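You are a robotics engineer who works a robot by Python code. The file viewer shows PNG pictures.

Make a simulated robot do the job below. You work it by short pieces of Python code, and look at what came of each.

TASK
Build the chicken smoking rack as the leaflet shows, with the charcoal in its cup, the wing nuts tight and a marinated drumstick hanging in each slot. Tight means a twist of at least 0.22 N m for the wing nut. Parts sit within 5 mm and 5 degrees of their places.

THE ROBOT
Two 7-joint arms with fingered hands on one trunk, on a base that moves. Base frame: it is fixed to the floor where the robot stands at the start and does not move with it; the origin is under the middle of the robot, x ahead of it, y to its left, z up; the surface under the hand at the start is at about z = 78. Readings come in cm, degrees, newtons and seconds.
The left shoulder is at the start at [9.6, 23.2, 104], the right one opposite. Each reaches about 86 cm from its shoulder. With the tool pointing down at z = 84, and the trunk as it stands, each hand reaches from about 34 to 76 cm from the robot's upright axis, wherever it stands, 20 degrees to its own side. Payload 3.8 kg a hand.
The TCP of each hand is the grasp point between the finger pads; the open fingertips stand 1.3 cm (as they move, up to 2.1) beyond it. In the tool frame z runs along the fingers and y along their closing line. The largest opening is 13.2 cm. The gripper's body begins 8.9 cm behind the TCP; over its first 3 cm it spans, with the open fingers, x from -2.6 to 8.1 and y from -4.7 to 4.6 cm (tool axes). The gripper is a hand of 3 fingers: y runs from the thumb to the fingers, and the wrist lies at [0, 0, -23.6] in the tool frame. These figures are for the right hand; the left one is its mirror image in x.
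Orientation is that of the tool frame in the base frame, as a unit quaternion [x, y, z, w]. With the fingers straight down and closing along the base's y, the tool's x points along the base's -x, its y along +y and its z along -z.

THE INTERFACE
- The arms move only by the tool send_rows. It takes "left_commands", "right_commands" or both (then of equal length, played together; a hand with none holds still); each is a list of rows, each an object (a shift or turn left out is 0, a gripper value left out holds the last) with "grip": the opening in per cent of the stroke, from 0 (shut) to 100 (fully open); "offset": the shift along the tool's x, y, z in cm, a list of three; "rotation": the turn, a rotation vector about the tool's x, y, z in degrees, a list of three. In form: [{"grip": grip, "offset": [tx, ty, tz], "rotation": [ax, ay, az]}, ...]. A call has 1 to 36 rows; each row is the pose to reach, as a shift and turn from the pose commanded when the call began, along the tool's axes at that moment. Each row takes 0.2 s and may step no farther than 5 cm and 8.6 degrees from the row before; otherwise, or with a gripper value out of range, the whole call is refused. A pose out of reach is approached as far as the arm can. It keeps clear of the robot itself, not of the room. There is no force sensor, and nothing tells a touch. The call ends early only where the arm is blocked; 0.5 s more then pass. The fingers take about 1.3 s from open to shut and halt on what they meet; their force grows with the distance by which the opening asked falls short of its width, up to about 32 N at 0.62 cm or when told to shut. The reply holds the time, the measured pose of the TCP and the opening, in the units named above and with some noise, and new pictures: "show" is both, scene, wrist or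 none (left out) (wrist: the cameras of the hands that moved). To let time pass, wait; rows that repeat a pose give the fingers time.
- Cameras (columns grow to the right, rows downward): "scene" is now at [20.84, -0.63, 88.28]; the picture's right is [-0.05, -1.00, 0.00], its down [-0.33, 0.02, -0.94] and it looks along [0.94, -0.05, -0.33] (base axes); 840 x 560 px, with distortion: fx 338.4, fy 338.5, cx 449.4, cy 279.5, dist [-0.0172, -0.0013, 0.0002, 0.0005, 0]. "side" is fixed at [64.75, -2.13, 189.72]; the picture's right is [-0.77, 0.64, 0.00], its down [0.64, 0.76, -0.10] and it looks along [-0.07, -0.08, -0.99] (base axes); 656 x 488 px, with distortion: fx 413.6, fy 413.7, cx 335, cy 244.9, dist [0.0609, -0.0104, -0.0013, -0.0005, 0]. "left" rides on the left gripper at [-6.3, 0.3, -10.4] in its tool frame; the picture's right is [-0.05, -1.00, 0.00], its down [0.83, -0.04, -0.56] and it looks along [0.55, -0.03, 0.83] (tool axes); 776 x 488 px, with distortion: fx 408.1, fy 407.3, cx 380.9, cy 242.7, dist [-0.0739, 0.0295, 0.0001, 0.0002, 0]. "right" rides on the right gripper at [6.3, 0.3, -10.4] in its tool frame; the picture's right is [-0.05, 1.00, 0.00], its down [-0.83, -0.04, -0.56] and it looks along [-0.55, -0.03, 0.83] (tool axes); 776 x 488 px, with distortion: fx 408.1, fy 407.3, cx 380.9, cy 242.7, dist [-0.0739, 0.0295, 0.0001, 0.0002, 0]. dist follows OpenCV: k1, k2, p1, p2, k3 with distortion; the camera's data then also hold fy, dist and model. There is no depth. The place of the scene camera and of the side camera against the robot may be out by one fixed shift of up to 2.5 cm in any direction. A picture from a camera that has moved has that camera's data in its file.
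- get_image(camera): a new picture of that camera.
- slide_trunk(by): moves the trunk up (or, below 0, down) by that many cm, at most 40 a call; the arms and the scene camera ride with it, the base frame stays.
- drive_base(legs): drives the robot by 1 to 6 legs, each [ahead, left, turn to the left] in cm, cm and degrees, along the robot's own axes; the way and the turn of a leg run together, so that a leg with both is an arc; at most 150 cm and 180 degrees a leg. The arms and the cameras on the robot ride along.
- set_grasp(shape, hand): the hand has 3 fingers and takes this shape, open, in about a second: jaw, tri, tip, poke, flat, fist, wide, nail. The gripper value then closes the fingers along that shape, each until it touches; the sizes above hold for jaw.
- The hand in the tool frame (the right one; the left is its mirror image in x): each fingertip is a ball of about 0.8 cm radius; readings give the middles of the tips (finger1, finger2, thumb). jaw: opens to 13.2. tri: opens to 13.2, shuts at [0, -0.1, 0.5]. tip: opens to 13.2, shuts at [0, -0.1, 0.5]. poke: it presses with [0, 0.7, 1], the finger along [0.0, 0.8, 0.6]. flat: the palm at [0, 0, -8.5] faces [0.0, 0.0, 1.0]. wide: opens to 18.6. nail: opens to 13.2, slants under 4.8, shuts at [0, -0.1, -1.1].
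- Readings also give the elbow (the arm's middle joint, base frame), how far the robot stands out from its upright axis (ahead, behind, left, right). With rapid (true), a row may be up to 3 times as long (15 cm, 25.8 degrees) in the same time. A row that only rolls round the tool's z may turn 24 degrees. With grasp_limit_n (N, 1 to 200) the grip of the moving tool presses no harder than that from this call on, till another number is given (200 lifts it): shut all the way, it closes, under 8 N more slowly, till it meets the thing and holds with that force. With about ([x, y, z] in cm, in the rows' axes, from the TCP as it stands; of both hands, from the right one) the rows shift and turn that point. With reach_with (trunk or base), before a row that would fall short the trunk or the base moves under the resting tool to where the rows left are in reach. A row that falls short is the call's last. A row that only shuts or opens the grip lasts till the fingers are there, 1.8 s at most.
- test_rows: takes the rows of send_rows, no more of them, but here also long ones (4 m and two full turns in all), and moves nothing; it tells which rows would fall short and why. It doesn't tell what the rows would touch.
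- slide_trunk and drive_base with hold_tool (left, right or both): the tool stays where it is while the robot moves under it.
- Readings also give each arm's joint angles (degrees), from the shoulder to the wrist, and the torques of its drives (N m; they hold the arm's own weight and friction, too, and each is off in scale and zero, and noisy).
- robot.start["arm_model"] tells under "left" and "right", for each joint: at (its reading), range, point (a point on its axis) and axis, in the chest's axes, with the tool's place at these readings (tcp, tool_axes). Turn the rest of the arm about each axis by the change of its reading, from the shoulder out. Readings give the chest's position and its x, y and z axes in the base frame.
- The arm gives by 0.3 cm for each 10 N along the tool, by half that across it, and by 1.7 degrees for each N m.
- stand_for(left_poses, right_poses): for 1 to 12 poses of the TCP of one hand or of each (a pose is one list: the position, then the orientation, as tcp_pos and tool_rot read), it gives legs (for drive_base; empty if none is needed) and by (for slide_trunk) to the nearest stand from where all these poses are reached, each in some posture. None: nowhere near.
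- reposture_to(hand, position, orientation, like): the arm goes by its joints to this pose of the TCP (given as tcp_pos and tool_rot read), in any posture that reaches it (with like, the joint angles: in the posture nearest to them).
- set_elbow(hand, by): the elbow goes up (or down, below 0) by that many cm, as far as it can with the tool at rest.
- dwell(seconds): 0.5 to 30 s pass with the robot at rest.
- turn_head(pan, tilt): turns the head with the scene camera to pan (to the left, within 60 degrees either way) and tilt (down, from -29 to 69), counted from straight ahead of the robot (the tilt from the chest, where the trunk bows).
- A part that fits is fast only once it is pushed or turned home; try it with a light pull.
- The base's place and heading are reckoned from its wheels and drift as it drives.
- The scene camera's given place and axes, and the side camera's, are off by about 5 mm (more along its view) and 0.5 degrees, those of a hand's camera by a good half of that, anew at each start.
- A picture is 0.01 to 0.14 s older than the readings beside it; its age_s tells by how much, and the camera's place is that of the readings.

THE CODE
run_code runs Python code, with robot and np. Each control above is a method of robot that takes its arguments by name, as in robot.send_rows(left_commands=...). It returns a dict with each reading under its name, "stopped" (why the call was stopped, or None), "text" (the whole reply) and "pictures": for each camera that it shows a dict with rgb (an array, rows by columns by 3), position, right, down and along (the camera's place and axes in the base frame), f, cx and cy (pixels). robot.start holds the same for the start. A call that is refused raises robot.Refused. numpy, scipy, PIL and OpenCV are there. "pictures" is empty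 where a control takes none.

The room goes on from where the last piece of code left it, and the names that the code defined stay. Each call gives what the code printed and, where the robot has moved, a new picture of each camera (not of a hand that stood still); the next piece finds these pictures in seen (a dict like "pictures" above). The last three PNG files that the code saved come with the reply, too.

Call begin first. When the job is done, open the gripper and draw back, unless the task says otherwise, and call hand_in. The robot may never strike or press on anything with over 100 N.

Request:
begin()

```text
The code runs in /workdir/runs/start0.
time_s: 0.0
left_tcp_pos: [47.16, 16.79, 111.13]
left_tool_rot: [0.0, 1.0, 0.0, 0.001]
left_grip_width: 13.21
left_shape: jaw
left_fingertips: [[-1.16, 7.4, 0.56], [1.13, 7.37, 0.63], [0.03, -7.52, 0.33]]
left_joint angles: [149.3, 66.6, -73.8, 87.4, -59.4, 115.2, -28.1]
left_joint torques: [9.86, 1.03, 3.23, -2.46, -0.07, 0.0, 0.02]
left_elbow: [32.36, 38.86, 120.74]
right_tcp_pos: [37.09, -23.52, 105.54]
right_tool_rot: [0.001, 1.0, 0.0, 0.0]
right_grip_width: 13.2
right_shape: jaw
right_fingertips: [[1.13, 7.36, 0.5], [-1.2, 7.45, 0.55], [-0.02, -7.51, 0.37]]
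right_joint angles: [132.1, 85.5, -52.7, 116.8, 127.3, -115.2, -16.5]
right_joint torques: [10.38, 0.98, 4.34, -2.1, 0.01, 0.03, -0.02]
right_elbow: [26.98, -47.77, 114.91]
trunk travel left (down, up): [-32.5, 15.7]
robot x, y, heading: [0.1, 0.12, 0.0]
stands out: [55.9, 28.3, 45.8, 54.9]
chest position: [5.04, -0.05, 102.45]
chest axes: [[0.8578, 0.0, -0.514], [0.0, 1.0, 0.0], [0.514, 0.0, 0.8578]]
head pan, tilt: [-3.0, 19.4]
at 0 s; pictures: scene, right, left, side
```

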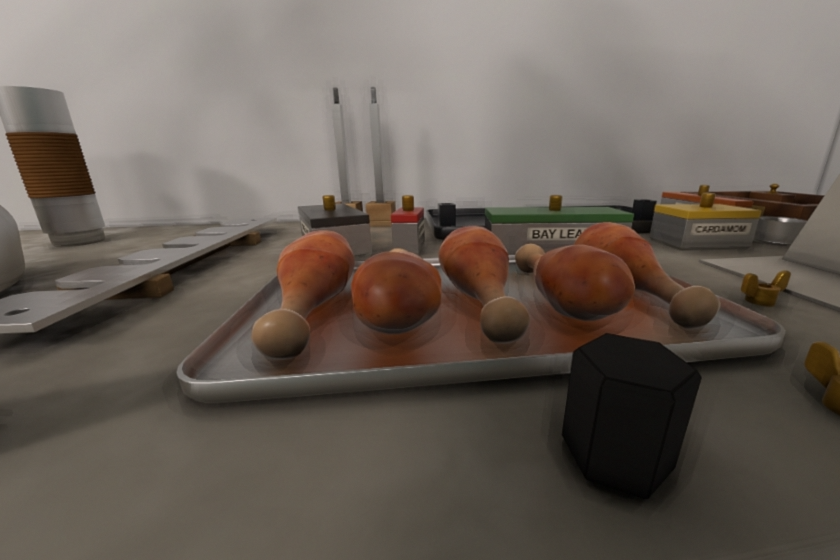

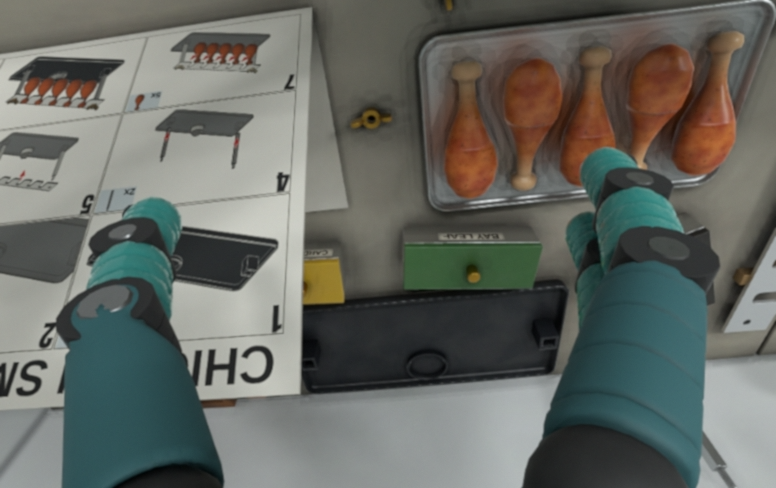

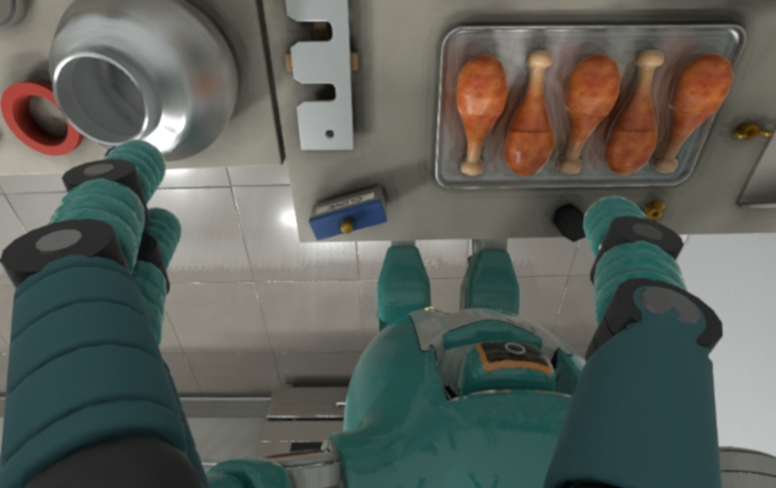

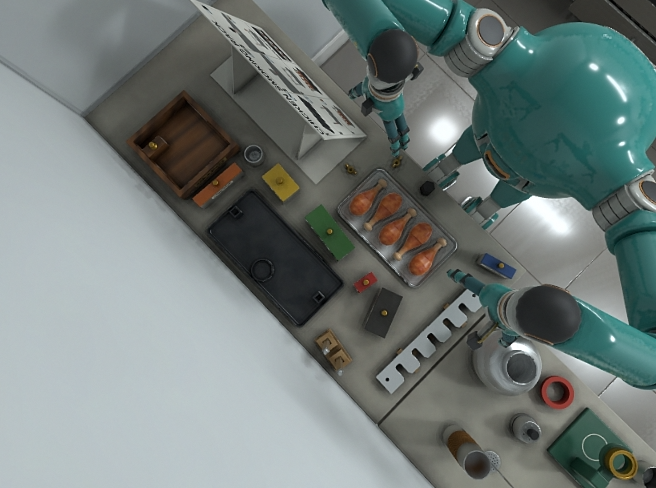

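```python
import json, os
from PIL import Image
print(robot.start.keys())
for k,v in robot.start.items():
    if k not in ('pictures','text'):
        print(k, v)
for c,p in robot.start['pictures'].items():
    print(c, {k:(v if k!='rgb' else v.shape) for k,v in p.items()})
print(os.listdir('.'))
im=Image.fromarray(robot.start['pictures']['side']['rgb']).crop((100,0,560,440)).resize((1380,1320),Image.LANCZOS); im.save('a.png')
im=Image.fromarray(robot.start['pictures']['right']['rgb']).rotate(180).resize((1552,976),Image.LANCZOS); im.save('b.png')
```

```text
dict_keys(['stopped', 'text', 'time_s', 'left_tcp_pos', 'left_tool_rot', 'left_grip_width', 'left_shape', 'left_fingertips', 'left_joint angles', 'left_joint torques', 'left_elbow', 'right_tcp_pos', 'right_tool_rot', 'right_grip_width', 'right_shape', 'right_fingertips', 'right_joint angles', 'right_joint torques', 'right_elbow', 'trunk travel left (down, up)', 'robot x, y, heading', 'stands out', 'chest position', 'chest axes', 'head pan, tilt', 'pictures', 'arm_model'])
stopped None
time_s 0.0
left_tcp_pos [47.16, 16.79, 111.13]
left_tool_rot [0.0, 1.0, 0.0, 0.001]
left_grip_width 13.21
left_shape jaw
left_fingertips [[-1.16, 7.4, 0.56], [1.13, 7.37, 0.63], [0.03, -7.52, 0.33]]
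left_joint angles [149.3, 66.6, -73.8, 87.4, -59.4, 115.2, -28.1]
left_joint torques [9.86, 1.03, 3.23, -2.46, -0.07, 0.0, 0.02]
left_elbow [32.36, 38.86, 120.74]
right_tcp_pos [37.09, -23.52, 105.54]
right_tool_rot [0.001, 1.0, 0.0, 0.0]
right_grip_width 13.2
right_shape jaw
right_fingertips [[1.13, 7.36, 0.5], [-1.2, 7.45, 0.55], [-0.02, -7.51, 0.37]]
right_joint angles [132.1, 85.5, -52.7, 116.8, 127.3, -115.2, -16.5]
right_joint torques [10.38, 0.98, 4.34, -2.1, 0.01, 0.03, -0.02]
right_elbow [26.98, -47.77, 114.91]
trunk travel left (down, up) [-32.5, 15.7]
robot x, y, heading [0.1, 0.12, 0.0]
stands out [55.9, 28.3, 45.8, 54.9]
chest position [5.04, -0.05, 102.45]
chest axes [[0.8578, 0.0, -0.514], [0.0, 1.0, 0.0], [0.514, 0.0, 0.8578]]
head pan, tilt [-3.0, 19.4]
arm_model {'left': {'at': [149.34, 66.59, -73.79, 87.41, -59.39, 115.16, -28.13], 'range': [[-66.0, 170.0], [-23.0, 147.0], [-147.0, 147.0], [2.0, 144.0], [-164.0, 164.0], [-115.0, 115.0], [-172.0, 172.0]], 'point': [[2.0, 17.39, 0.0], [3.04, 23.17, 3.62], [6.25, 28.59, 10.97], [14.13, 38.79, 29.73], [16.49, 32.95, 37.46], [19.45, 16.79, 49.28], [22.29, 16.79, 44.57]], 'axis': [[0.0, -0.9553, -0.2955], [-0.8602, -0.1507, 0.4872], [-0.3318, -0.56, -0.7592], [0.9341, -0.0827, -0.3473], [-0.1466, 0.7982, -0.5842], [0.7558, 0.4715, 0.4545], [-0.5153, 0.0, 0.857]], 'slides': [False, False, False, False, False, False, False], 'tcp': [31.63, 16.8, 29.03], 'tool_axes': [[-0.857, 0.0, -0.5153], [0.0, 1.0, 0.0], [0.5153, 0.0, -0.857]]}, 'right': {'at': [132.12, 85.46, -52.67, 116.85, 127.34, -115.17, -16.5], 'range': [[-66.0, 170.0], [-23.0, 147.0], [-147.0, 147.0], [2.0, 144.0], [-164.0, 164.0], [-115.0, 115.0], [-172.0, 172.0]], 'point': [[2.0, -17.39, 0.0], [3.51, -23.28, 3.26], [6.17, -31.16, 8.21], [12.78, -47.87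, 22.17], [13.72, -41.01, 29.34], [13.75, -23.44, 39.4], [16.58, -23.44, 34.68]], 'axis': [[0.0, -0.9553, 0.2955], [0.6707, -0.2192, -0.7086], [0.2746, -0.8141, 0.5118], [-0.9511, -0.1519, 0.2688], [0.0019, 0.8678, 0.4969], [0.8224, -0.2841, 0.493], [0.5142, -0.0001, -0.8577]], 'slides': [False, False, False, False, False, False, False], 'tcp': [25.91, -23.45, 19.12], 'tool_axes': [[-0.8577, 0.0, -0.5142], [0.0, 1.0, -0.0001], [0.5142, -0.0001, -0.8577]]}}
scene {'position': array([20.84, -0.63, 88.28]), 'right': array([-0.0527, -0.9986,  0.    ]), 'down': array([-0.3318,  0.0175, -0.9432]), 'along': array([ 0.9419, -0.0497, -0.3322]), 'f': 338.4, 'cx': 449.4, 'cy': 279.5, 'fy': 338.5, 'dist': array([-0.0172, -0.0013,  0.0002,  0.0005,  0.    ]), 'model': 'radial', 'age_s': 0.101, 'rgb': (560, 840, 3)}
right {'position': array([ 30.82, -23.06, 116.07]), 'right': array([ 0.0523,  0.9987, -0.0023]), 'down': array([ 0.8308, -0.0422,  0.5549]), 'along': array([ 0.554 , -0.0309, -0.832 ]), 'f': 408.1, 'cx': 380.9, 'cy': 242.7, 'fy': 407.3, 'dist': array([-0.0739,  0.0295,  0.0001,  0.0002,  0.    ]), 'model': 'radial', 'age_s': 0.1, 'rgb': (488, 776, 3)}
left {'position': array([ 53.37,  17.  , 121.6 ]), 'right': array([ 0.0514, -0.9986, -0.001 ]), 'down': array([-0.8317, -0.0434,  0.5535]), 'along': array([-0.5528, -0.0277, -0.8329]), 'f': 408.1, 'cx': 380.9, 'cy': 242.7, 'fy': 407.3, 'dist': array([-0.0739,  0.0295,  0.0001,  0.0002,  0.    ]), 'model': 'radial', 'age_s': 0.111, 'rgb': (488, 776, 3)}
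side {'position': array([ 64.75,  -2.13, 189.72]), 'right': array([-0.7657,  0.6432,  0.    ]), 'down': array([ 0.6398,  0.7616, -0.1031]), 'along': array([-0.0663, -0.0789, -0.9947]), 'f': 413.6, 'cx': 335.0, 'cy': 244.9, 'fy': 413.7, 'dist': array([ 0.0609, -0.0104, -0.0013, -0.0005,  0.    ]), 'model': 'radial', 'age_s': 0.105, 'rgb': (488, 656, 3)}
['now.json', '.link', '.new', '.mark', '.shown', 'printed.txt', 'pics']
at 0 s; pictures: a.png, b.png
```

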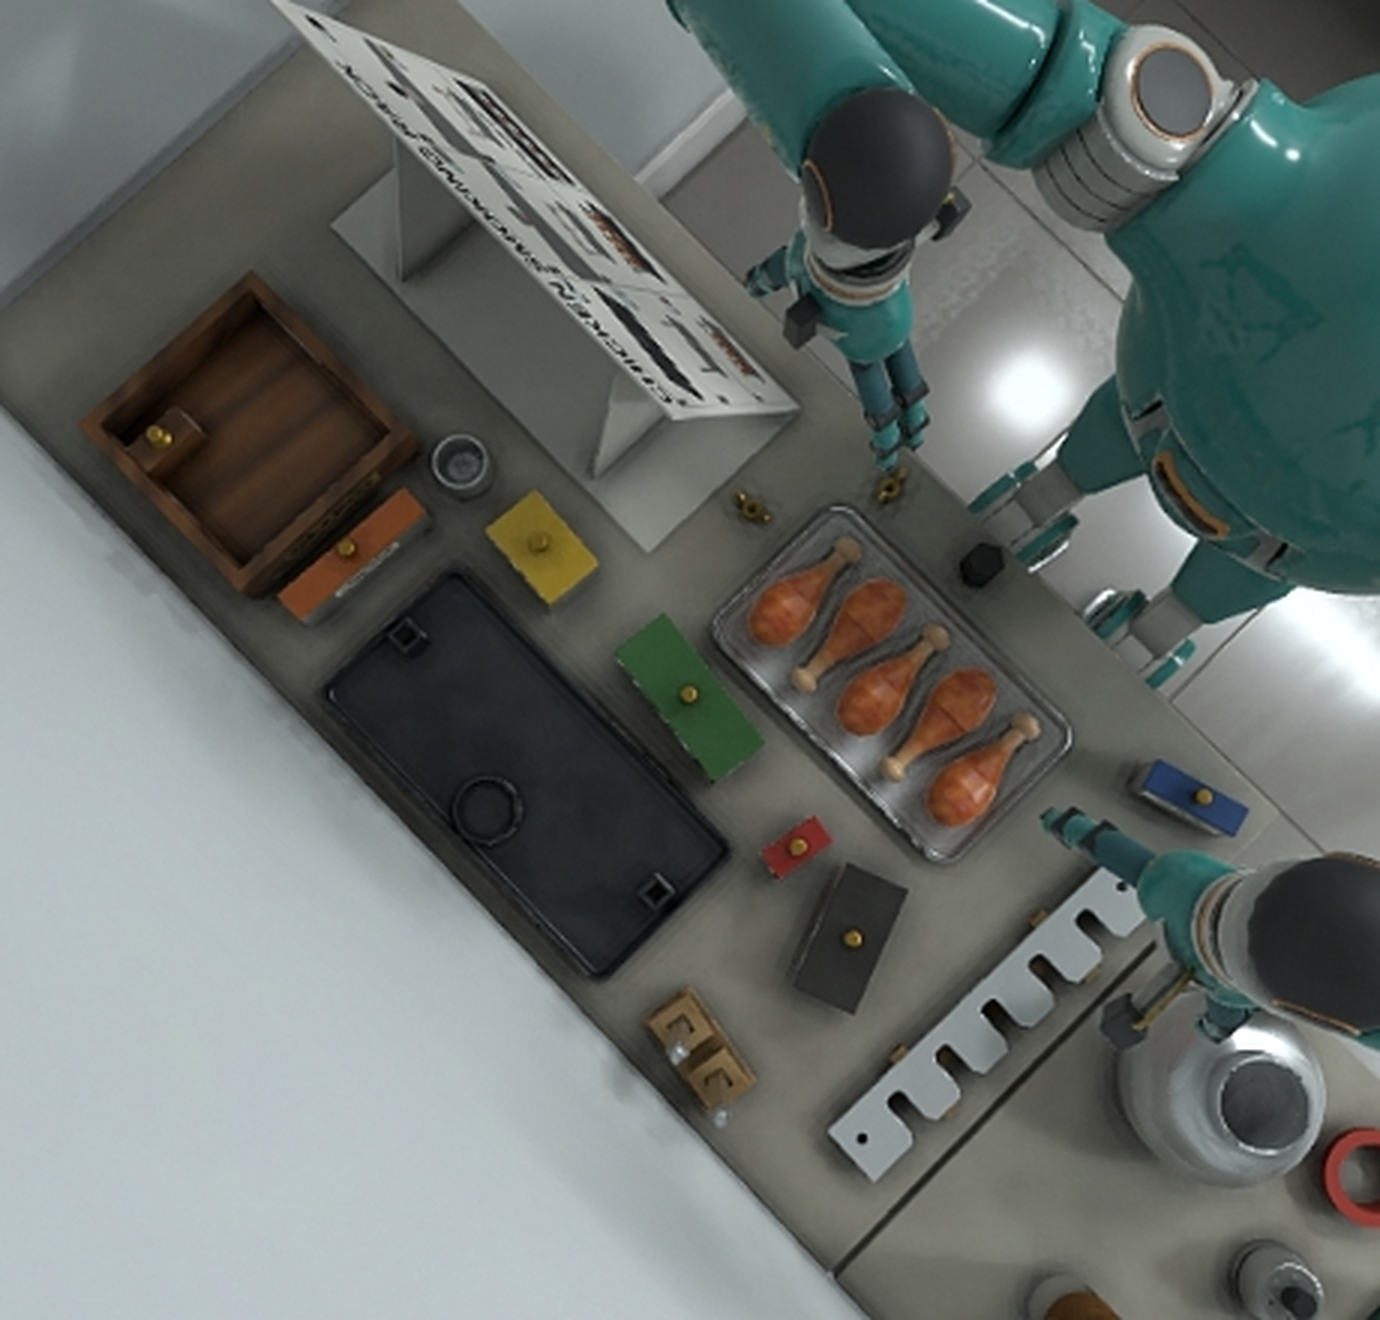

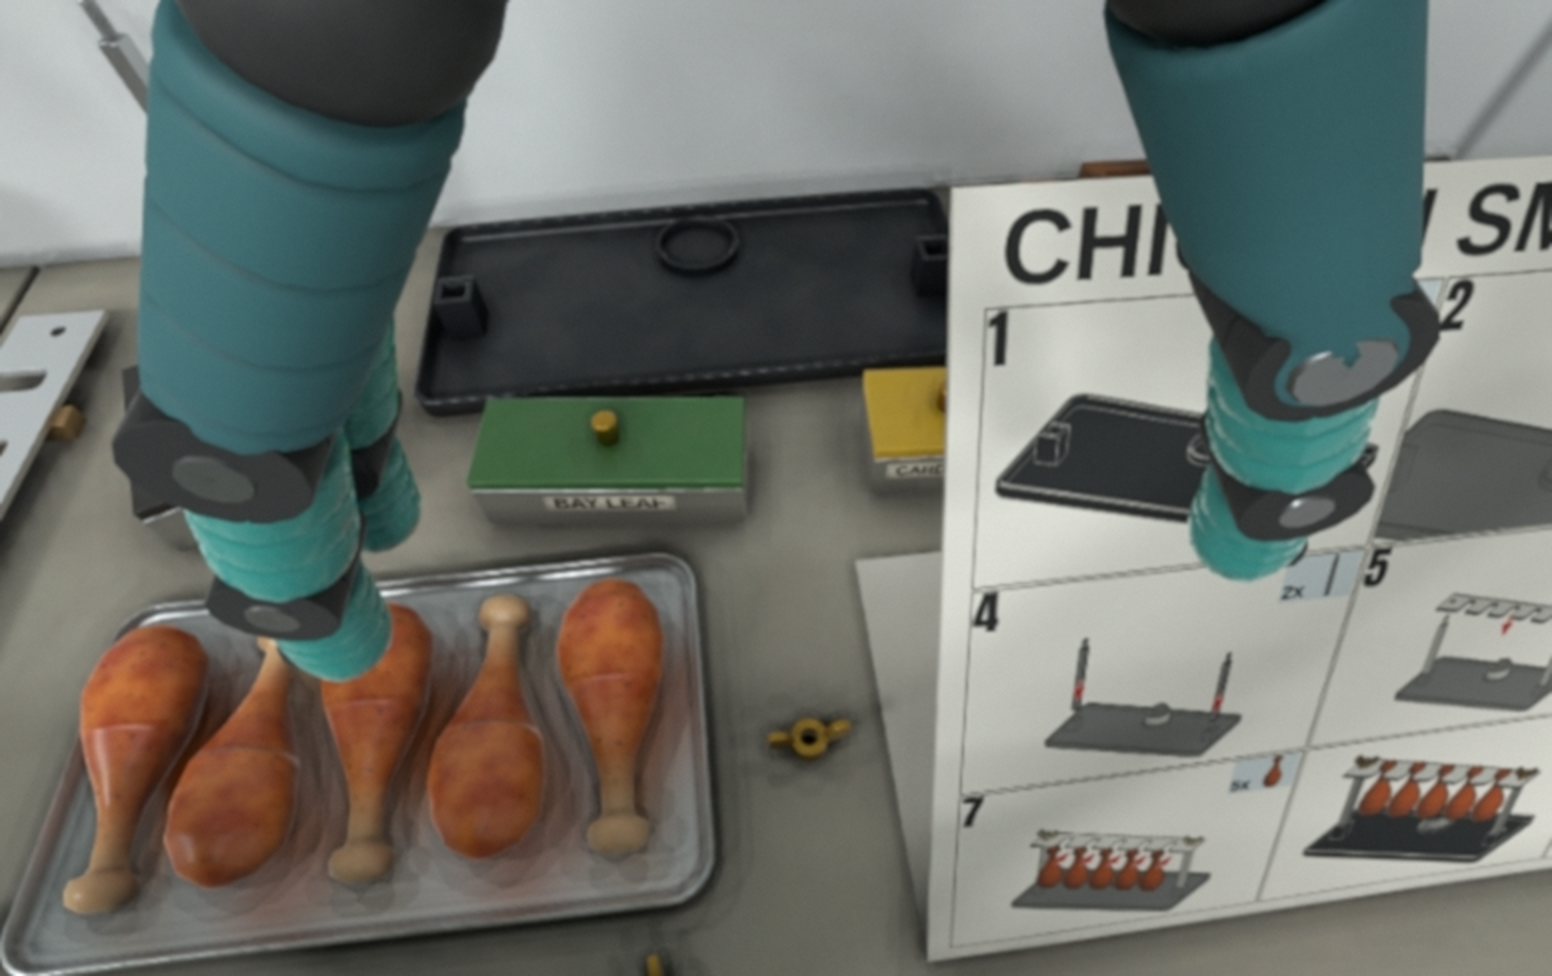

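```python
import cv2, time
from scipy.spatial.transform import Rotation as Rot, Slerp
from PIL import Image, ImageDraw
np.set_printoptions(precision=2, suppress=True, linewidth=150)
S={'last':robot.start}
def upd(r):
    if 'left_tcp_pos' in r: S['last']=r
    return r
def Kmat(p): return np.array([[p['f'],0,p['cx']],[0,p.get('fy',p['f']),p['cy']],[0,0,1.]])
def Rcam(p): return np.array([p['right'],p['down'],p['along']],float).T
def ray(p,u,v):
    x=cv2.undistortPointsIter(np.array([[[u,v]]],float),Kmat(p),np.array(p['dist'],float),None,None,(3,50,1e-9))[0,0]
    d=Rcam(p)@np.array([x[0],x[1],1.]); return np.array(p['position'],float), d/np.linalg.norm(d)
def onz(p,u,v,z):
    o,d=ray(p,u,v); return o+d*(z-o[2])/d[2]
def proj(p,P):
    P=np.atleast_2d(np.array(P,float)); Q=(P-np.array(p['position']))@Rcam(p)
    uv,_=cv2.projectPoints(Q,np.zeros(3),np.zeros(3),Kmat(p),np.array(p['dist'],float))
    return uv[:,0,:].squeeze()
def tri(obs):
    A=np.zeros((3,3));b=np.zeros(3);L=[]
    for p,u,v in obs:
        o,d=ray(p,u,v);M=np.eye(3)-np.outer(d,d);A+=M;b+=M@o;L.append((o,M))
    X=np.linalg.solve(A,b); return X,[round(float(np.linalg.norm(M@(X-o))),2) for o,M in L]
def crop(p,box,s=3,name='a.png',grid=20,pts=None,gamma=1.0):
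    rgb=p['rgb'] if isinstance(p,dict) else p
    if gamma!=1: rgb=(255*(rgb/255.)**gamma).astype(np.uint8)
    x0,y0,x1,y1=[int(b) for b in box]
    im=Image.fromarray(rgb).crop((x0,y0,x1,y1)).resize((int((x1-x0)*s),int((y1-y0)*s)),Image.BICUBIC)
    d=ImageDraw.Draw(im)
    if grid:
        for x in range((x0//grid+1)*grid,x1,grid):
            X=(x-x0+.5)*s; d.line([(X,0),(X,8)],fill=(255,255,0)); d.text((X+2,8),str(x),fill=(255,255,0))
        for y in range((y0//grid+1)*grid,y1,grid):
            Y=(y-y0+.5)*s; d.line([(0,Y),(8,Y)],fill=(255,255,0)); d.text((10,Y-5),str(y),fill=(255,255,0))
    if pts is not None:
        for u,v in np.atleast_2d(pts):
            X=(u-x0+.5)*s;Y=(v-y0+.5)*s; d.line([(X-4,Y),(X+4,Y)],fill=(255,0,255)); d.line([(X,Y-4),(X,Y+4)],fill=(255,0,255))
    im.save(name); return im
def pose(h):
    r=S['last']; return np.array(r[h+'_tcp_pos'],float), Rot.from_quat(r[h+'_tool_rot'])
P0=robot.start['pictures']
r=upd(robot.turn_head(pan=-55,tilt=5))
print(r['text'])
```

```text
time_s: 1.4
left_tcp_pos: [47.16, 16.79, 111.13]
left_tool_rot: [0.0, 1.0, 0.0, 0.001]
left_grip_width: 13.21
left_shape: jaw
left_fingertips: [[-1.16, 7.4, 0.56], [1.13, 7.37, 0.63], [0.03, -7.52, 0.33]]
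left_joint angles: [149.3, 66.6, -73.8, 87.4, -59.4, 115.2, -28.1]
left_joint torques: [9.69, 0.92, 3.34, -2.49, -0.05, -0.01, 0.01]
left_elbow: [32.36, 38.86, 120.74]
right_tcp_pos: [37.09, -23.51, 105.54]
right_tool_rot: [0.001, 1.0, 0.0, 0.0]
right_grip_width: 13.2
right_shape: jaw
right_fingertips: [[1.13, 7.36, 0.5], [-1.2, 7.45, 0.55], [-0.02, -7.51, 0.37]]
right_joint angles: [132.1, 85.5, -52.7, 116.8, 127.3, -115.2, -16.5]
right_joint torques: [10.33, 0.98, 4.33, -2.07, 0.03, 0.02, -0.03]
right_elbow: [26.98, -47.77, 114.91]
trunk travel left (down, up): [-32.5, 15.7]
robot x, y, heading: [0.1, 0.12, 0.0]
stands out: [55.9, 28.3, 45.8, 54.9]
chest position: [5.04, -0.05, 102.45]
chest axes: [[0.8578, 0.0, -0.5141], [0.0, 1.0, 0.0], [0.5141, 0.0, 0.8578]]
head pan, tilt: [-34.4, 5.0]
cut short: leg 1
at 1 s; pictures: scene, side
```

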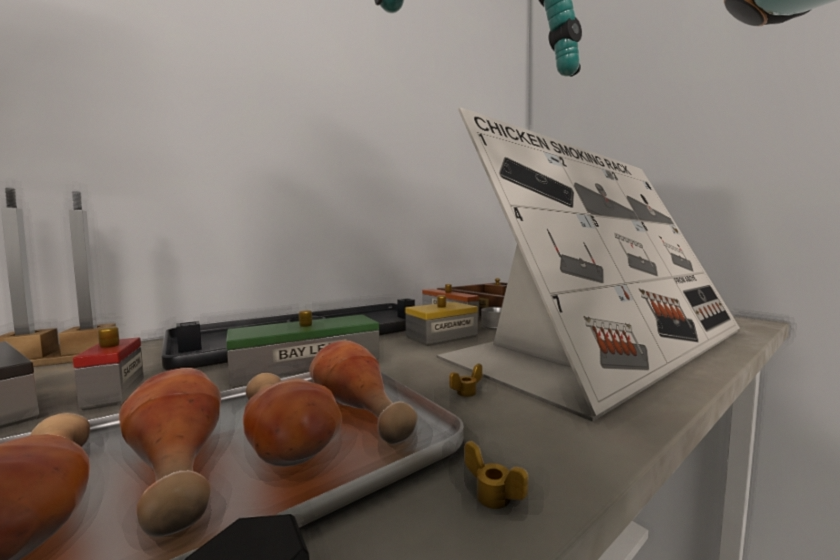

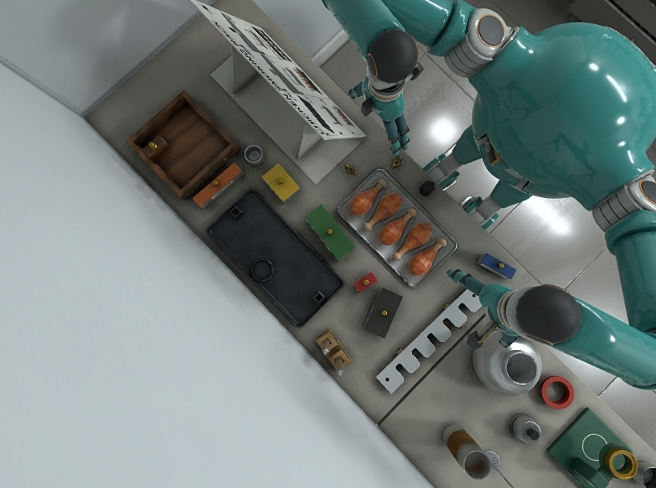

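```python
sc=seen['scene']; rp=P0['right']; sd=P0['side']; lp=P0['left']
print('TL',tri([(sc,461,109),(rp,301,394)]), tri([(sc,461,109),(rp,301,394),(sd,323.5,139)]))
print('BL',tri([(sc,596,418),(rp,311,8)]),tri([(sc,596,418),(rp,311,8),(sd,366,136)]))
print('TR',tri([(sc,641,166),(sd,190,0)]))
print('BR',onz(sc,739,329,78))
print('nut1',tri([(sc,466,381),(rp,371,119),(lp,748,131)]), onz(sd,350.5,169.5,79))
for n,(u,v,z) in dict(cup=(254,154,81),base1=(251,189,79),base2=(207,230,79),base3=(299,326,79),base4=(344,285,79),ring=(262,270,79),s1=(235,211,81),s2=(318,297,81),coal=(427,188,81),nut2=(397,163,79),hole=(387,379,80),hole2=(474,296,80),post1=(326,342,80),post2=(339,361,80)).items():
    print(n,onz(sd,u,v,z))
```

```text
TL (array([ 46.32, -27.26, 104.95]), [0.24, 0.24]) (array([ 46.49, -27.41, 104.96]), [0.29, 0.25, 0.16])
BL (array([ 32.41, -28.95,  79.01]), [0.17, 0.17]) (array([ 32.04, -28.55,  79.44]), [0.16, 0.55, 0.47])
TR (array([ 49.32, -68.1 , 105.88]), [0.13, 0.13])
BR [ 37.   -78.63  78.  ]
nut1 (array([ 41.92, -24.37,  79.29]), [0.4, 0.28, 0.5]) [ 40.79 -24.06  79.  ]
cup [ 58.38 -43.55  81.  ]
base1 [ 65.03 -37.28  79.  ]
base2 [ 81.1  -36.08  79.  ]
base3 [78.42 -0.57 79.  ]
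base4 [62.44 -1.15 79.  ]
ring [ 76.62 -18.28  79.  ]
s1 [ 72.01 -34.74  81.  ]
s2 [69.68 -3.15 81.  ]
coal [28.88 -6.64 81.  ]
nut2 [ 29.89 -17.24  79.  ]
hole [69.47 24.23 80.  ]
hole2 [38.25 22.85 80.  ]
post1 [75.53  7.08 80.  ]
post2 [76.03 12.91 80.  ]
at 1 s; pictures: none, as the robot has not moved
```

```python
CMD={h:pose(h) for h in ('left','right')}
def sync(h=None):
    for k in ([h] if h else ['left','right']): CMD[k]=pose(k)
DOWN=Rot.from_quat([0,1,0,0])
def Rz(a): return Rot.from_euler('z',a,degrees=True)
def Ry(a): return Rot.from_euler('y',a,degrees=True)
def Rx(a): return Rot.from_euler('x',a,degrees=True)
def interp(p0,R0,wps,step=3.0,astep=7.0):
    out=[]
    for w in wps:
        p1=np.array(w[0],float) if w[0] is not None else p0; R1=w[1] if (len(w)>1 and w[1] is not None) else R0
        g=w[2] if len(w)>2 else None
        rv=(R0.inv()*R1).as_rotvec()
        n=max(1,int(np.ceil(max(np.linalg.norm(p1-p0)/step,np.degrees(np.linalg.norm(rv))/astep)-1e-6)))
        for i in range(1,n+1):
            out.append((p0+(p1-p0)*i/n,R0*Rot.from_rotvec(rv*i/n),g))
        p0,R0=p1,R1
    return out
def mkrows(p0,R0,poses):
    rows=[]
    for p,R,g in poses:
        d={'offset':[float(x) for x in R0.inv().apply(p-p0)],'rotation':[float(x) for x in np.degrees((R0.inv()*R).as_rotvec())]}
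        if g is not None: d['grip']=float(g)
        rows.append(d)
    return rows
def dev(h):
    p,R=pose(h); return p-CMD[h][0], np.degrees((R*CMD[h][1].inv()).as_rotvec())
def extra(r):
    std=set(robot.start.keys()); return {k:v for k,v in r.items() if k not in std}
def st(h):
    r=S['last']; p,R=pose(h); d=dev(h)
    print(f"[{r['time_s']}] {h} p={p} dev={d[0]} drot={d[1]} w={r[h+'_grip_width']} q={r[h+'_joint angles']} stop={r['stopped']} {extra(r) or ''}")
def play(h,poses,show=None,quiet=False,**kw):
    r=None
    while poses:
        ch,poses=poses[:36],poses[36:]
        p0,R0=CMD[h]
        a={h+'_commands':mkrows(p0,R0,ch)}
        if show and not poses: a['show']=show
        r=upd(robot.send_rows(**a,**kw))
        CMD[h]=(ch[-1][0],ch[-1][1])
        if r['stopped'] or extra(r):
            st(h)
            if r['stopped']:
                sync(h); raise RuntimeError('stopped: '+str(r['stopped']))
    if not quiet: st(h)
    return r
def path(h,wps,step=3.0,astep=7.0,**kw):
    return play(h,interp(*CMD[h],wps,step,astep),**kw)
def go(h,p=None,R=None,g=None,**kw): return path(h,[(p,R,g)],**kw)
def rel(h,d,**kw): return go(h,CMD[h][0]+np.array(d,float),**kw)
def grip(h,g,n=1,**kw): return play(h,[(CMD[h][0],CMD[h][1],g)]*n,**kw)
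def test(h,wps,full=False):
    p0,R0=CMD[h]
    ps=[(np.array(w[0],float),w[1],None) for w in wps]
    r=robot.test_rows(**{h+'_commands':mkrows(p0,R0,ps)})
    print(r['text']); return r
def img(c): return robot.get_image(camera=c)['pictures'][c]
test('right',[([37,-23.5,114],DOWN),([30,-46,114],DOWN),([28,-48,112],Ry(-15)*DOWN)])
```

```text
right hand would fall short: row 2, 3 (row 2: joint 1, 6 at its end (1 is at the shoulder); short by 23.6 cm and 0.0 degrees; another posture of the arm reaches the last pose; with reach_with the robot looks for a place from which the rows are in reach)
right fingertips at the last pose, as now bent (base frame): [[27.1, -40.6, 111.3], [29.4, -40.6, 111.9], [28.2, -55.5, 111.7]]
at 1 s; pictures: scene, side
```

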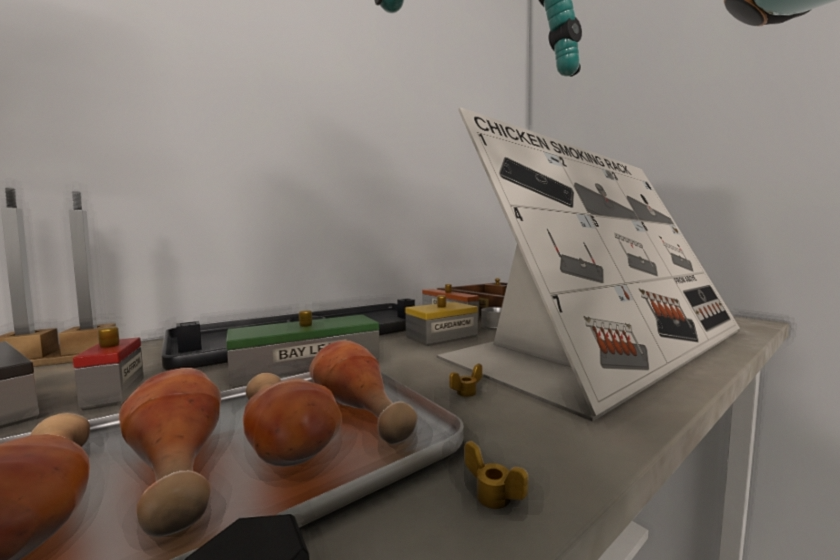

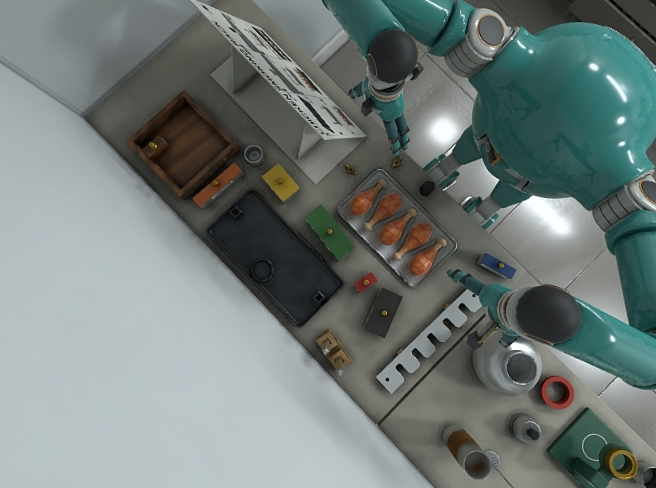

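```python
from scipy.optimize import least_squares
AM=robot.start['arm_model']
def chest(r=None):
    r=r or S['last']; return np.array(r['chest position'],float), np.array(r['chest axes'],float).T
def fk(h,q,ch=None,pts=False):
    m=AM[h]; Rm=np.eye(3); t=np.zeros(3); Ps=[]
    for i in range(7):
        a=np.array(m['axis'][i]); a=a/np.linalg.norm(a); p=np.array(m['point'][i])
        Ps.append(Rm@p+t)
        th=np.radians(q[i]-m['at'][i]); Kx=np.array([[0,-a[2],a[1]],[a[2],0,-a[0]],[-a[1],a[0],0]])
        Ri=np.eye(3)+np.sin(th)*Kx+(1-np.cos(th))*Kx@Kx
        t=Rm@(p-Ri@p)+t; Rm=Rm@Ri
    cp,cR=ch or chest()
    P=cR@(Rm@np.array(m['tcp'])+t)+cp; R=cR@Rm@np.array(m['tool_axes']).T
    if pts: return P,R,[cR@x+cp for x in Ps]
    return P,R
for h in ('left','right'):
    P,R,Ps=fk(h,S['last'][h+'_joint angles'],pts=True); print(P,R,np.array(Ps))
def ik(h,p,R,q0=None,ch=None,w=0.003,margin=3):
    q0=np.array(q0 if q0 is not None else S['last'][h+'_joint angles'],float)
    rg=np.array(AM[h]['range']); lo=rg[:,0]+margin; hi=rg[:,1]-margin
    Rt=R.as_matrix(); p=np.array(p,float)
    def f(q):
        P,Rm=fk(h,q,ch); return np.r_[P-p,20*Rot.from_matrix(Rm@Rt.T).as_rotvec(),w*(q-q0)]
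    s=least_squares(f,np.clip(q0,lo+.1,hi-.1),bounds=(lo,hi))
    return s.x, float(np.linalg.norm(s.fun[:6]))
def iks(h,p,R,n=12,ch=None):
    rg=np.array(AM[h]['range']); rs=np.random.RandomState(0); out=[]
    for i in range(n):
        q0=rg[:,0]+(rg[:,1]-rg[:,0])*(0.2+0.6*rs.rand(7))
        q,e=ik(h,p,R,q0,ch)
        if e<0.2: out.append((q,fk(h,q,ch,True)[2][3]))
    return out
test('right',[([37,-28,110],Ry(-20)*DOWN),([34,-46,110],Ry(-25)*DOWN)])
test('right',[([30,-28,105],Ry(-10)*DOWN),([27,-46,103],Ry(-20)*DOWN)])
for q,e in iks('right',[27,-46,103],Ry(-20)*DOWN): print(q,e)
```

```text
[ 47.1   16.78 111.06] [[-1. -0.  0.]
 [-0.  1.  0.]
 [-0.  0. -1.]] [[  6.76  17.34 101.42]
 [  9.51  23.12 103.99]
 [ 16.04  28.54 108.64]
 [ 32.45  38.75 120.67]
 [ 38.46  32.91 126.08]
 [ 47.09  16.75 134.7 ]
 [ 47.1   16.76 129.2 ]]
[ 37.12 -23.54 105.53] [[-1.  0. -0.]
 [ 0.  1. -0.]
 [ 0. -0. -1.]] [[  6.76 -17.44 101.42]
 [  9.73 -23.33 103.44]
 [ 14.55 -31.21 106.32]
 [ 27.39 -47.93 114.89]
 [ 31.89 -41.08 120.56]
 [ 37.12 -23.53 129.17]
 [ 37.12 -23.53 123.67]]
every row is in reach
right fingertips at the last pose, as now bent (base frame): [[33.2, -38.5, 109.1], [35.4, -38.5, 110.1], [34.3, -53.4, 109.7]]
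every row is in reach
right fingertips at the last pose, as now bent (base frame): [[26.2, -38.6, 102.2], [28.4, -38.6, 103.0], [27.3, -53.5, 102.7]]
[-30.37  79.29 110.42 124.45 -65.48 112.   116.71] [ -0.81 -55.78 104.96]
[145.85 144.   -66.92 128.03 -63.59 110.58 111.28] [ -1.99 -53.45 105.2 ]
[ 145.4    28.27   66.73  128.05 -116.02 -112.    138.46] [ 38.16 -23.94 119.07]
[ -30.33   79.29  110.37  124.45  114.49 -112.    -63.29] [ -0.8  -55.79 104.95]
[ -30.34   79.3   110.38  124.45  114.49 -112.    -63.28] [ -0.8  -55.79 104.96]
[ -30.34   79.3   110.37  124.45  114.49 -112.    -63.29] [ -0.8  -55.79 104.96]
[ -30.33   79.3   110.37  124.45  114.49 -112.    -63.28] [ -0.8  -55.79 104.95]
[-63.    68.93 123.59 125.46 -59.16  91.17 105.79] [ -7.9  -51.64 113.2 ]
[ -30.34   79.29  110.38  124.45  114.5  -112.    -63.29] [ -0.8  -55.79 104.96]
at 1 s; pictures: scene, side
```

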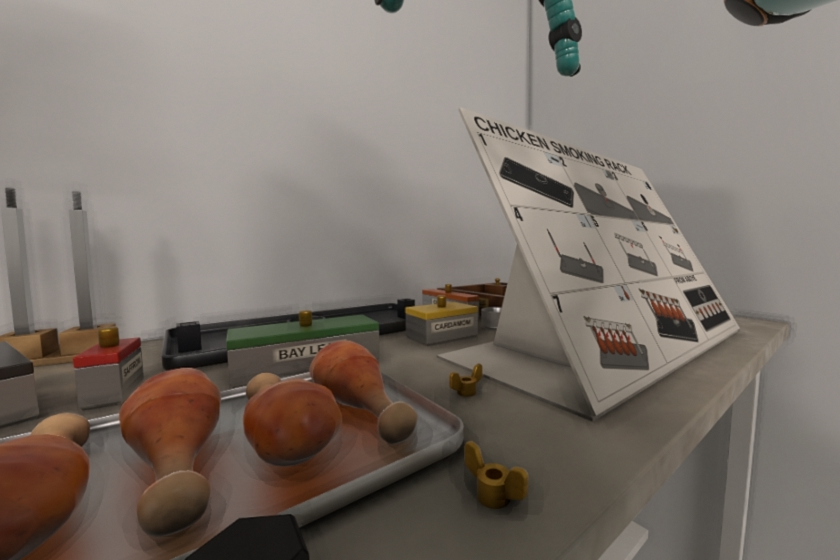

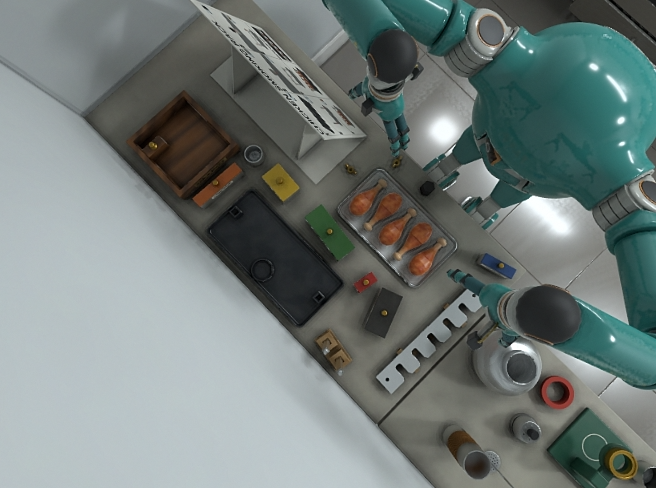

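```python
r=path('right',[([30,-28,105],Ry(-10)*DOWN),([27,-46,103],Ry(-20)*DOWN)],show='wrist')
L1=r['pictures']['right']
Image.fromarray(L1['rgb']).rotate(180).resize((1552,976),Image.LANCZOS).save('b.png')
```

```text
[3.8] right p=[ 27.   -46.16 103.2 ] dev=[ 0.   -0.16  0.2 ] drot=[ 0.21 -0.04  0.15] w=13.2 q=[139.5, 145.7, -64.0, 127.4, 117.8, -107.0, -71.3] stop=None {"right joints allow a turn about the tool's z of": [240.0, -100.0]}
[3.8] right p=[ 27.   -46.16 103.2 ] dev=[ 0.   -0.16  0.2 ] drot=[ 0.21 -0.04  0.15] w=13.2 q=[139.5, 145.7, -64.0, 127.4, 117.8, -107.0, -71.3] stop=None {"right joints allow a turn about the tool's z of": [240.0, -100.0]}
at 4 s; pictures: scene, right, side, b.png
```

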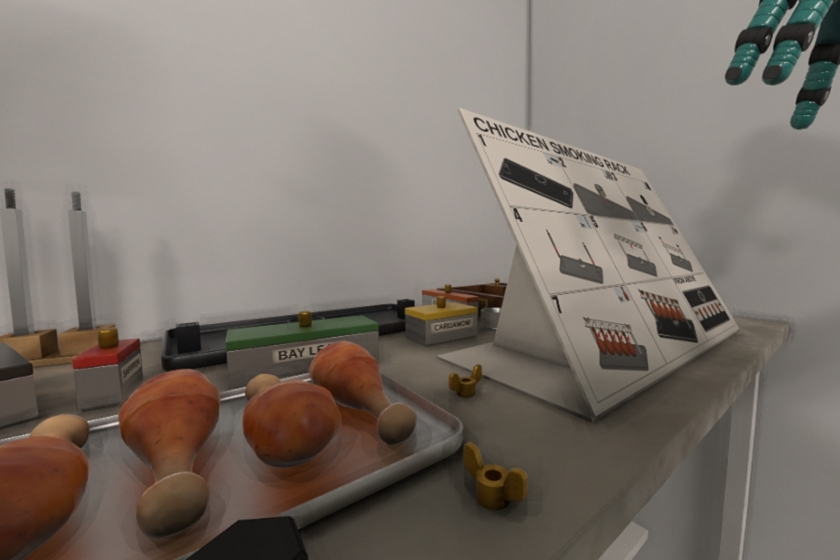

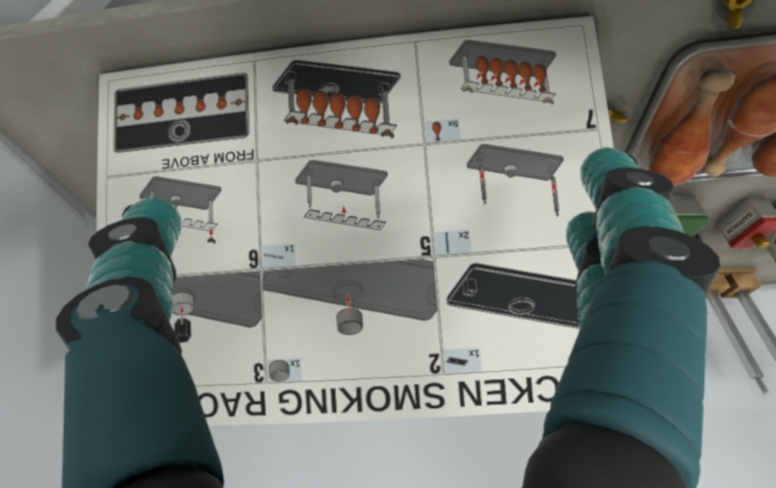

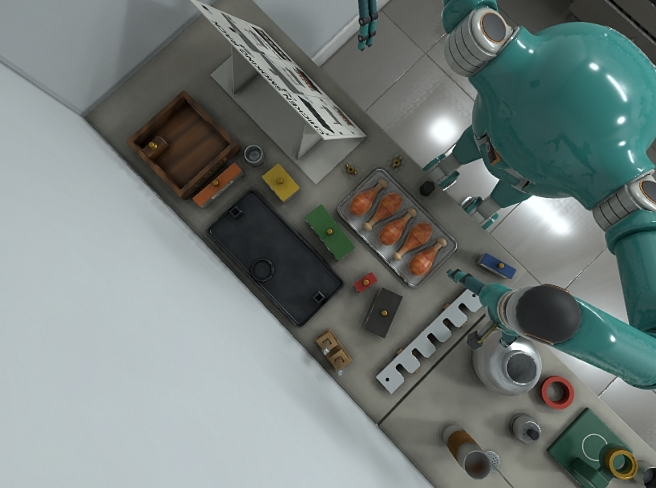

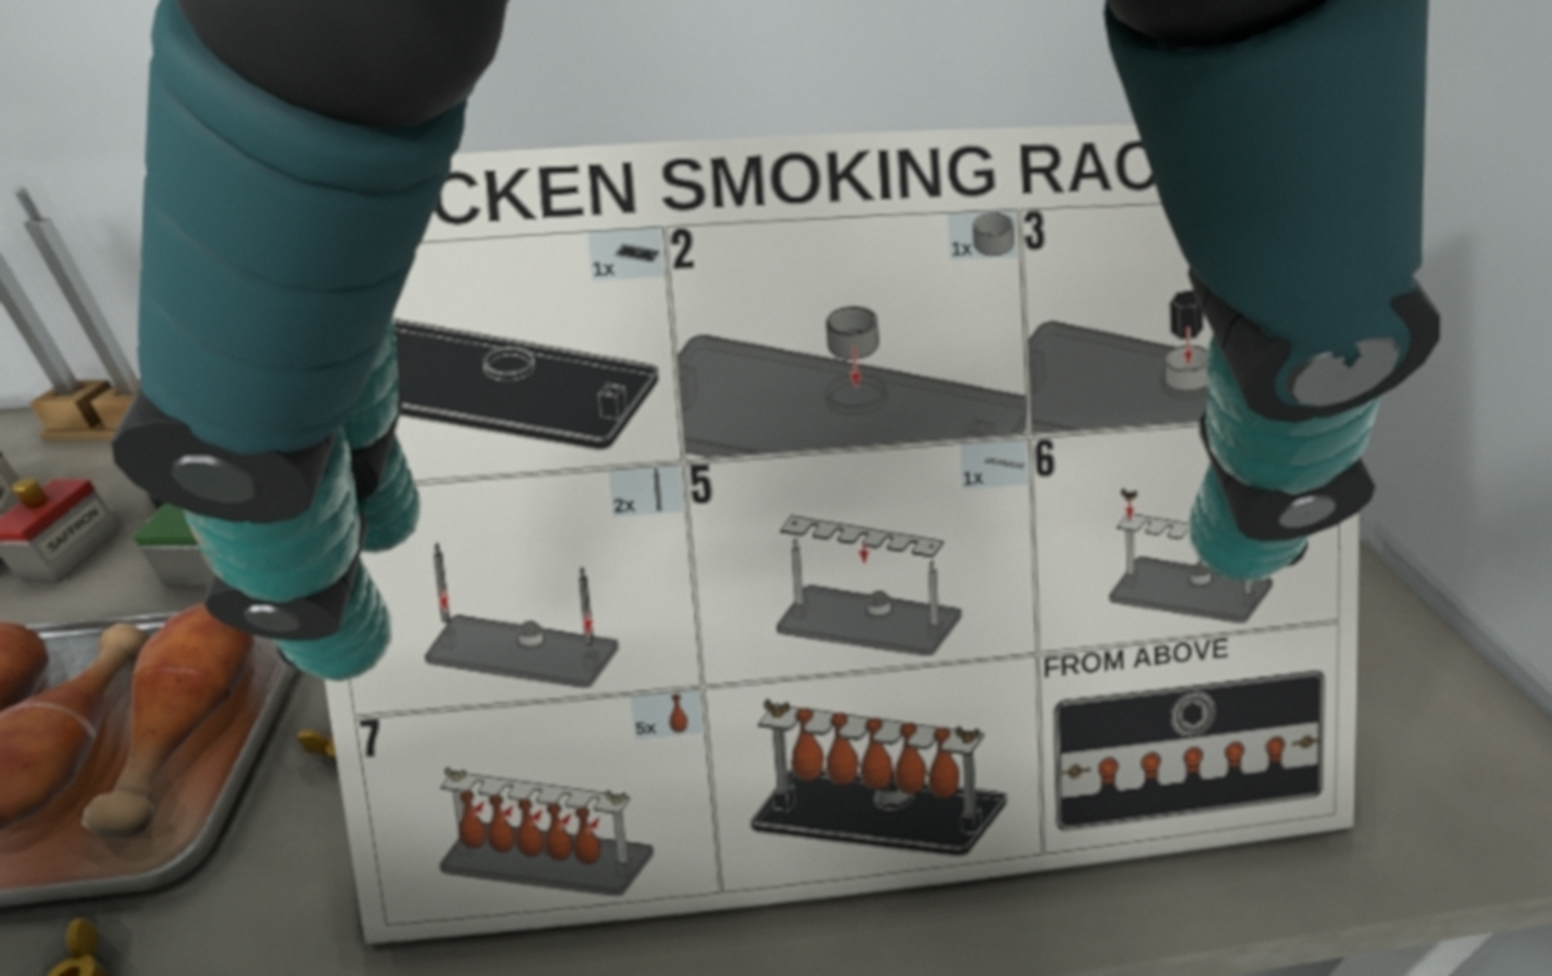

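```python
def extra(r):
    std=set(robot.start.keys()); return {k:v for k,v in r.items() if k not in std and 'joints allow' not in k}
r=path('right',[([33,-57,99],Rz(-8)*Ry(-20)*DOWN)],show='wrist')
L2=r['pictures']['right']
Image.fromarray(L2['rgb']).rotate(180).resize((1552,976),Image.LANCZOS).save('a.png')
r=path('right',[([30,-54,92],Rz(-8)*Ry(-20)*DOWN)],show='wrist')
L3=r['pictures']['right']
Image.fromarray(L3['rgb']).rotate(180).resize((1552,976),Image.LANCZOS).save('b.png')
```

```text
[5.2] right p=[ 33.24 -56.9   99.08] dev=[0.24 0.1  0.08] drot=[0.17 0.03 0.46] w=13.2 q=[137.3, 142.0, -80.8, 111.0, 102.4, -96.4, -82.2] stop=None 
[6.2] right p=[ 31.74 -55.46  95.66] dev=[ 1.74 -1.46  3.66] drot=[-0.07 -0.07  0.42] w=13.2 q=[150.8, 147.0, -90.6, 118.4, 96.0, -100.3, -79.6] stop=None {'right hand out of reach, approached as far as the arm can': 'row 2 (row 2: joint 2 at its end (1 is at the shoulder); short by 1.5 cm and 0.0 degrees)'}
[6.2] right p=[ 31.74 -55.46  95.66] dev=[ 1.74 -1.46  3.66] drot=[-0.07 -0.07  0.42] w=13.2 q=[150.8, 147.0, -90.6, 118.4, 96.0, -100.3, -79.6] stop=None {'right hand out of reach, approached as far as the arm can': 'row 2 (row 2: joint 2 at its end (1 is at the shoulder); short by 1.5 cm and 0.0 degrees)'}
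at 6 s; pictures: scene, right, side, a.png, b.png
```

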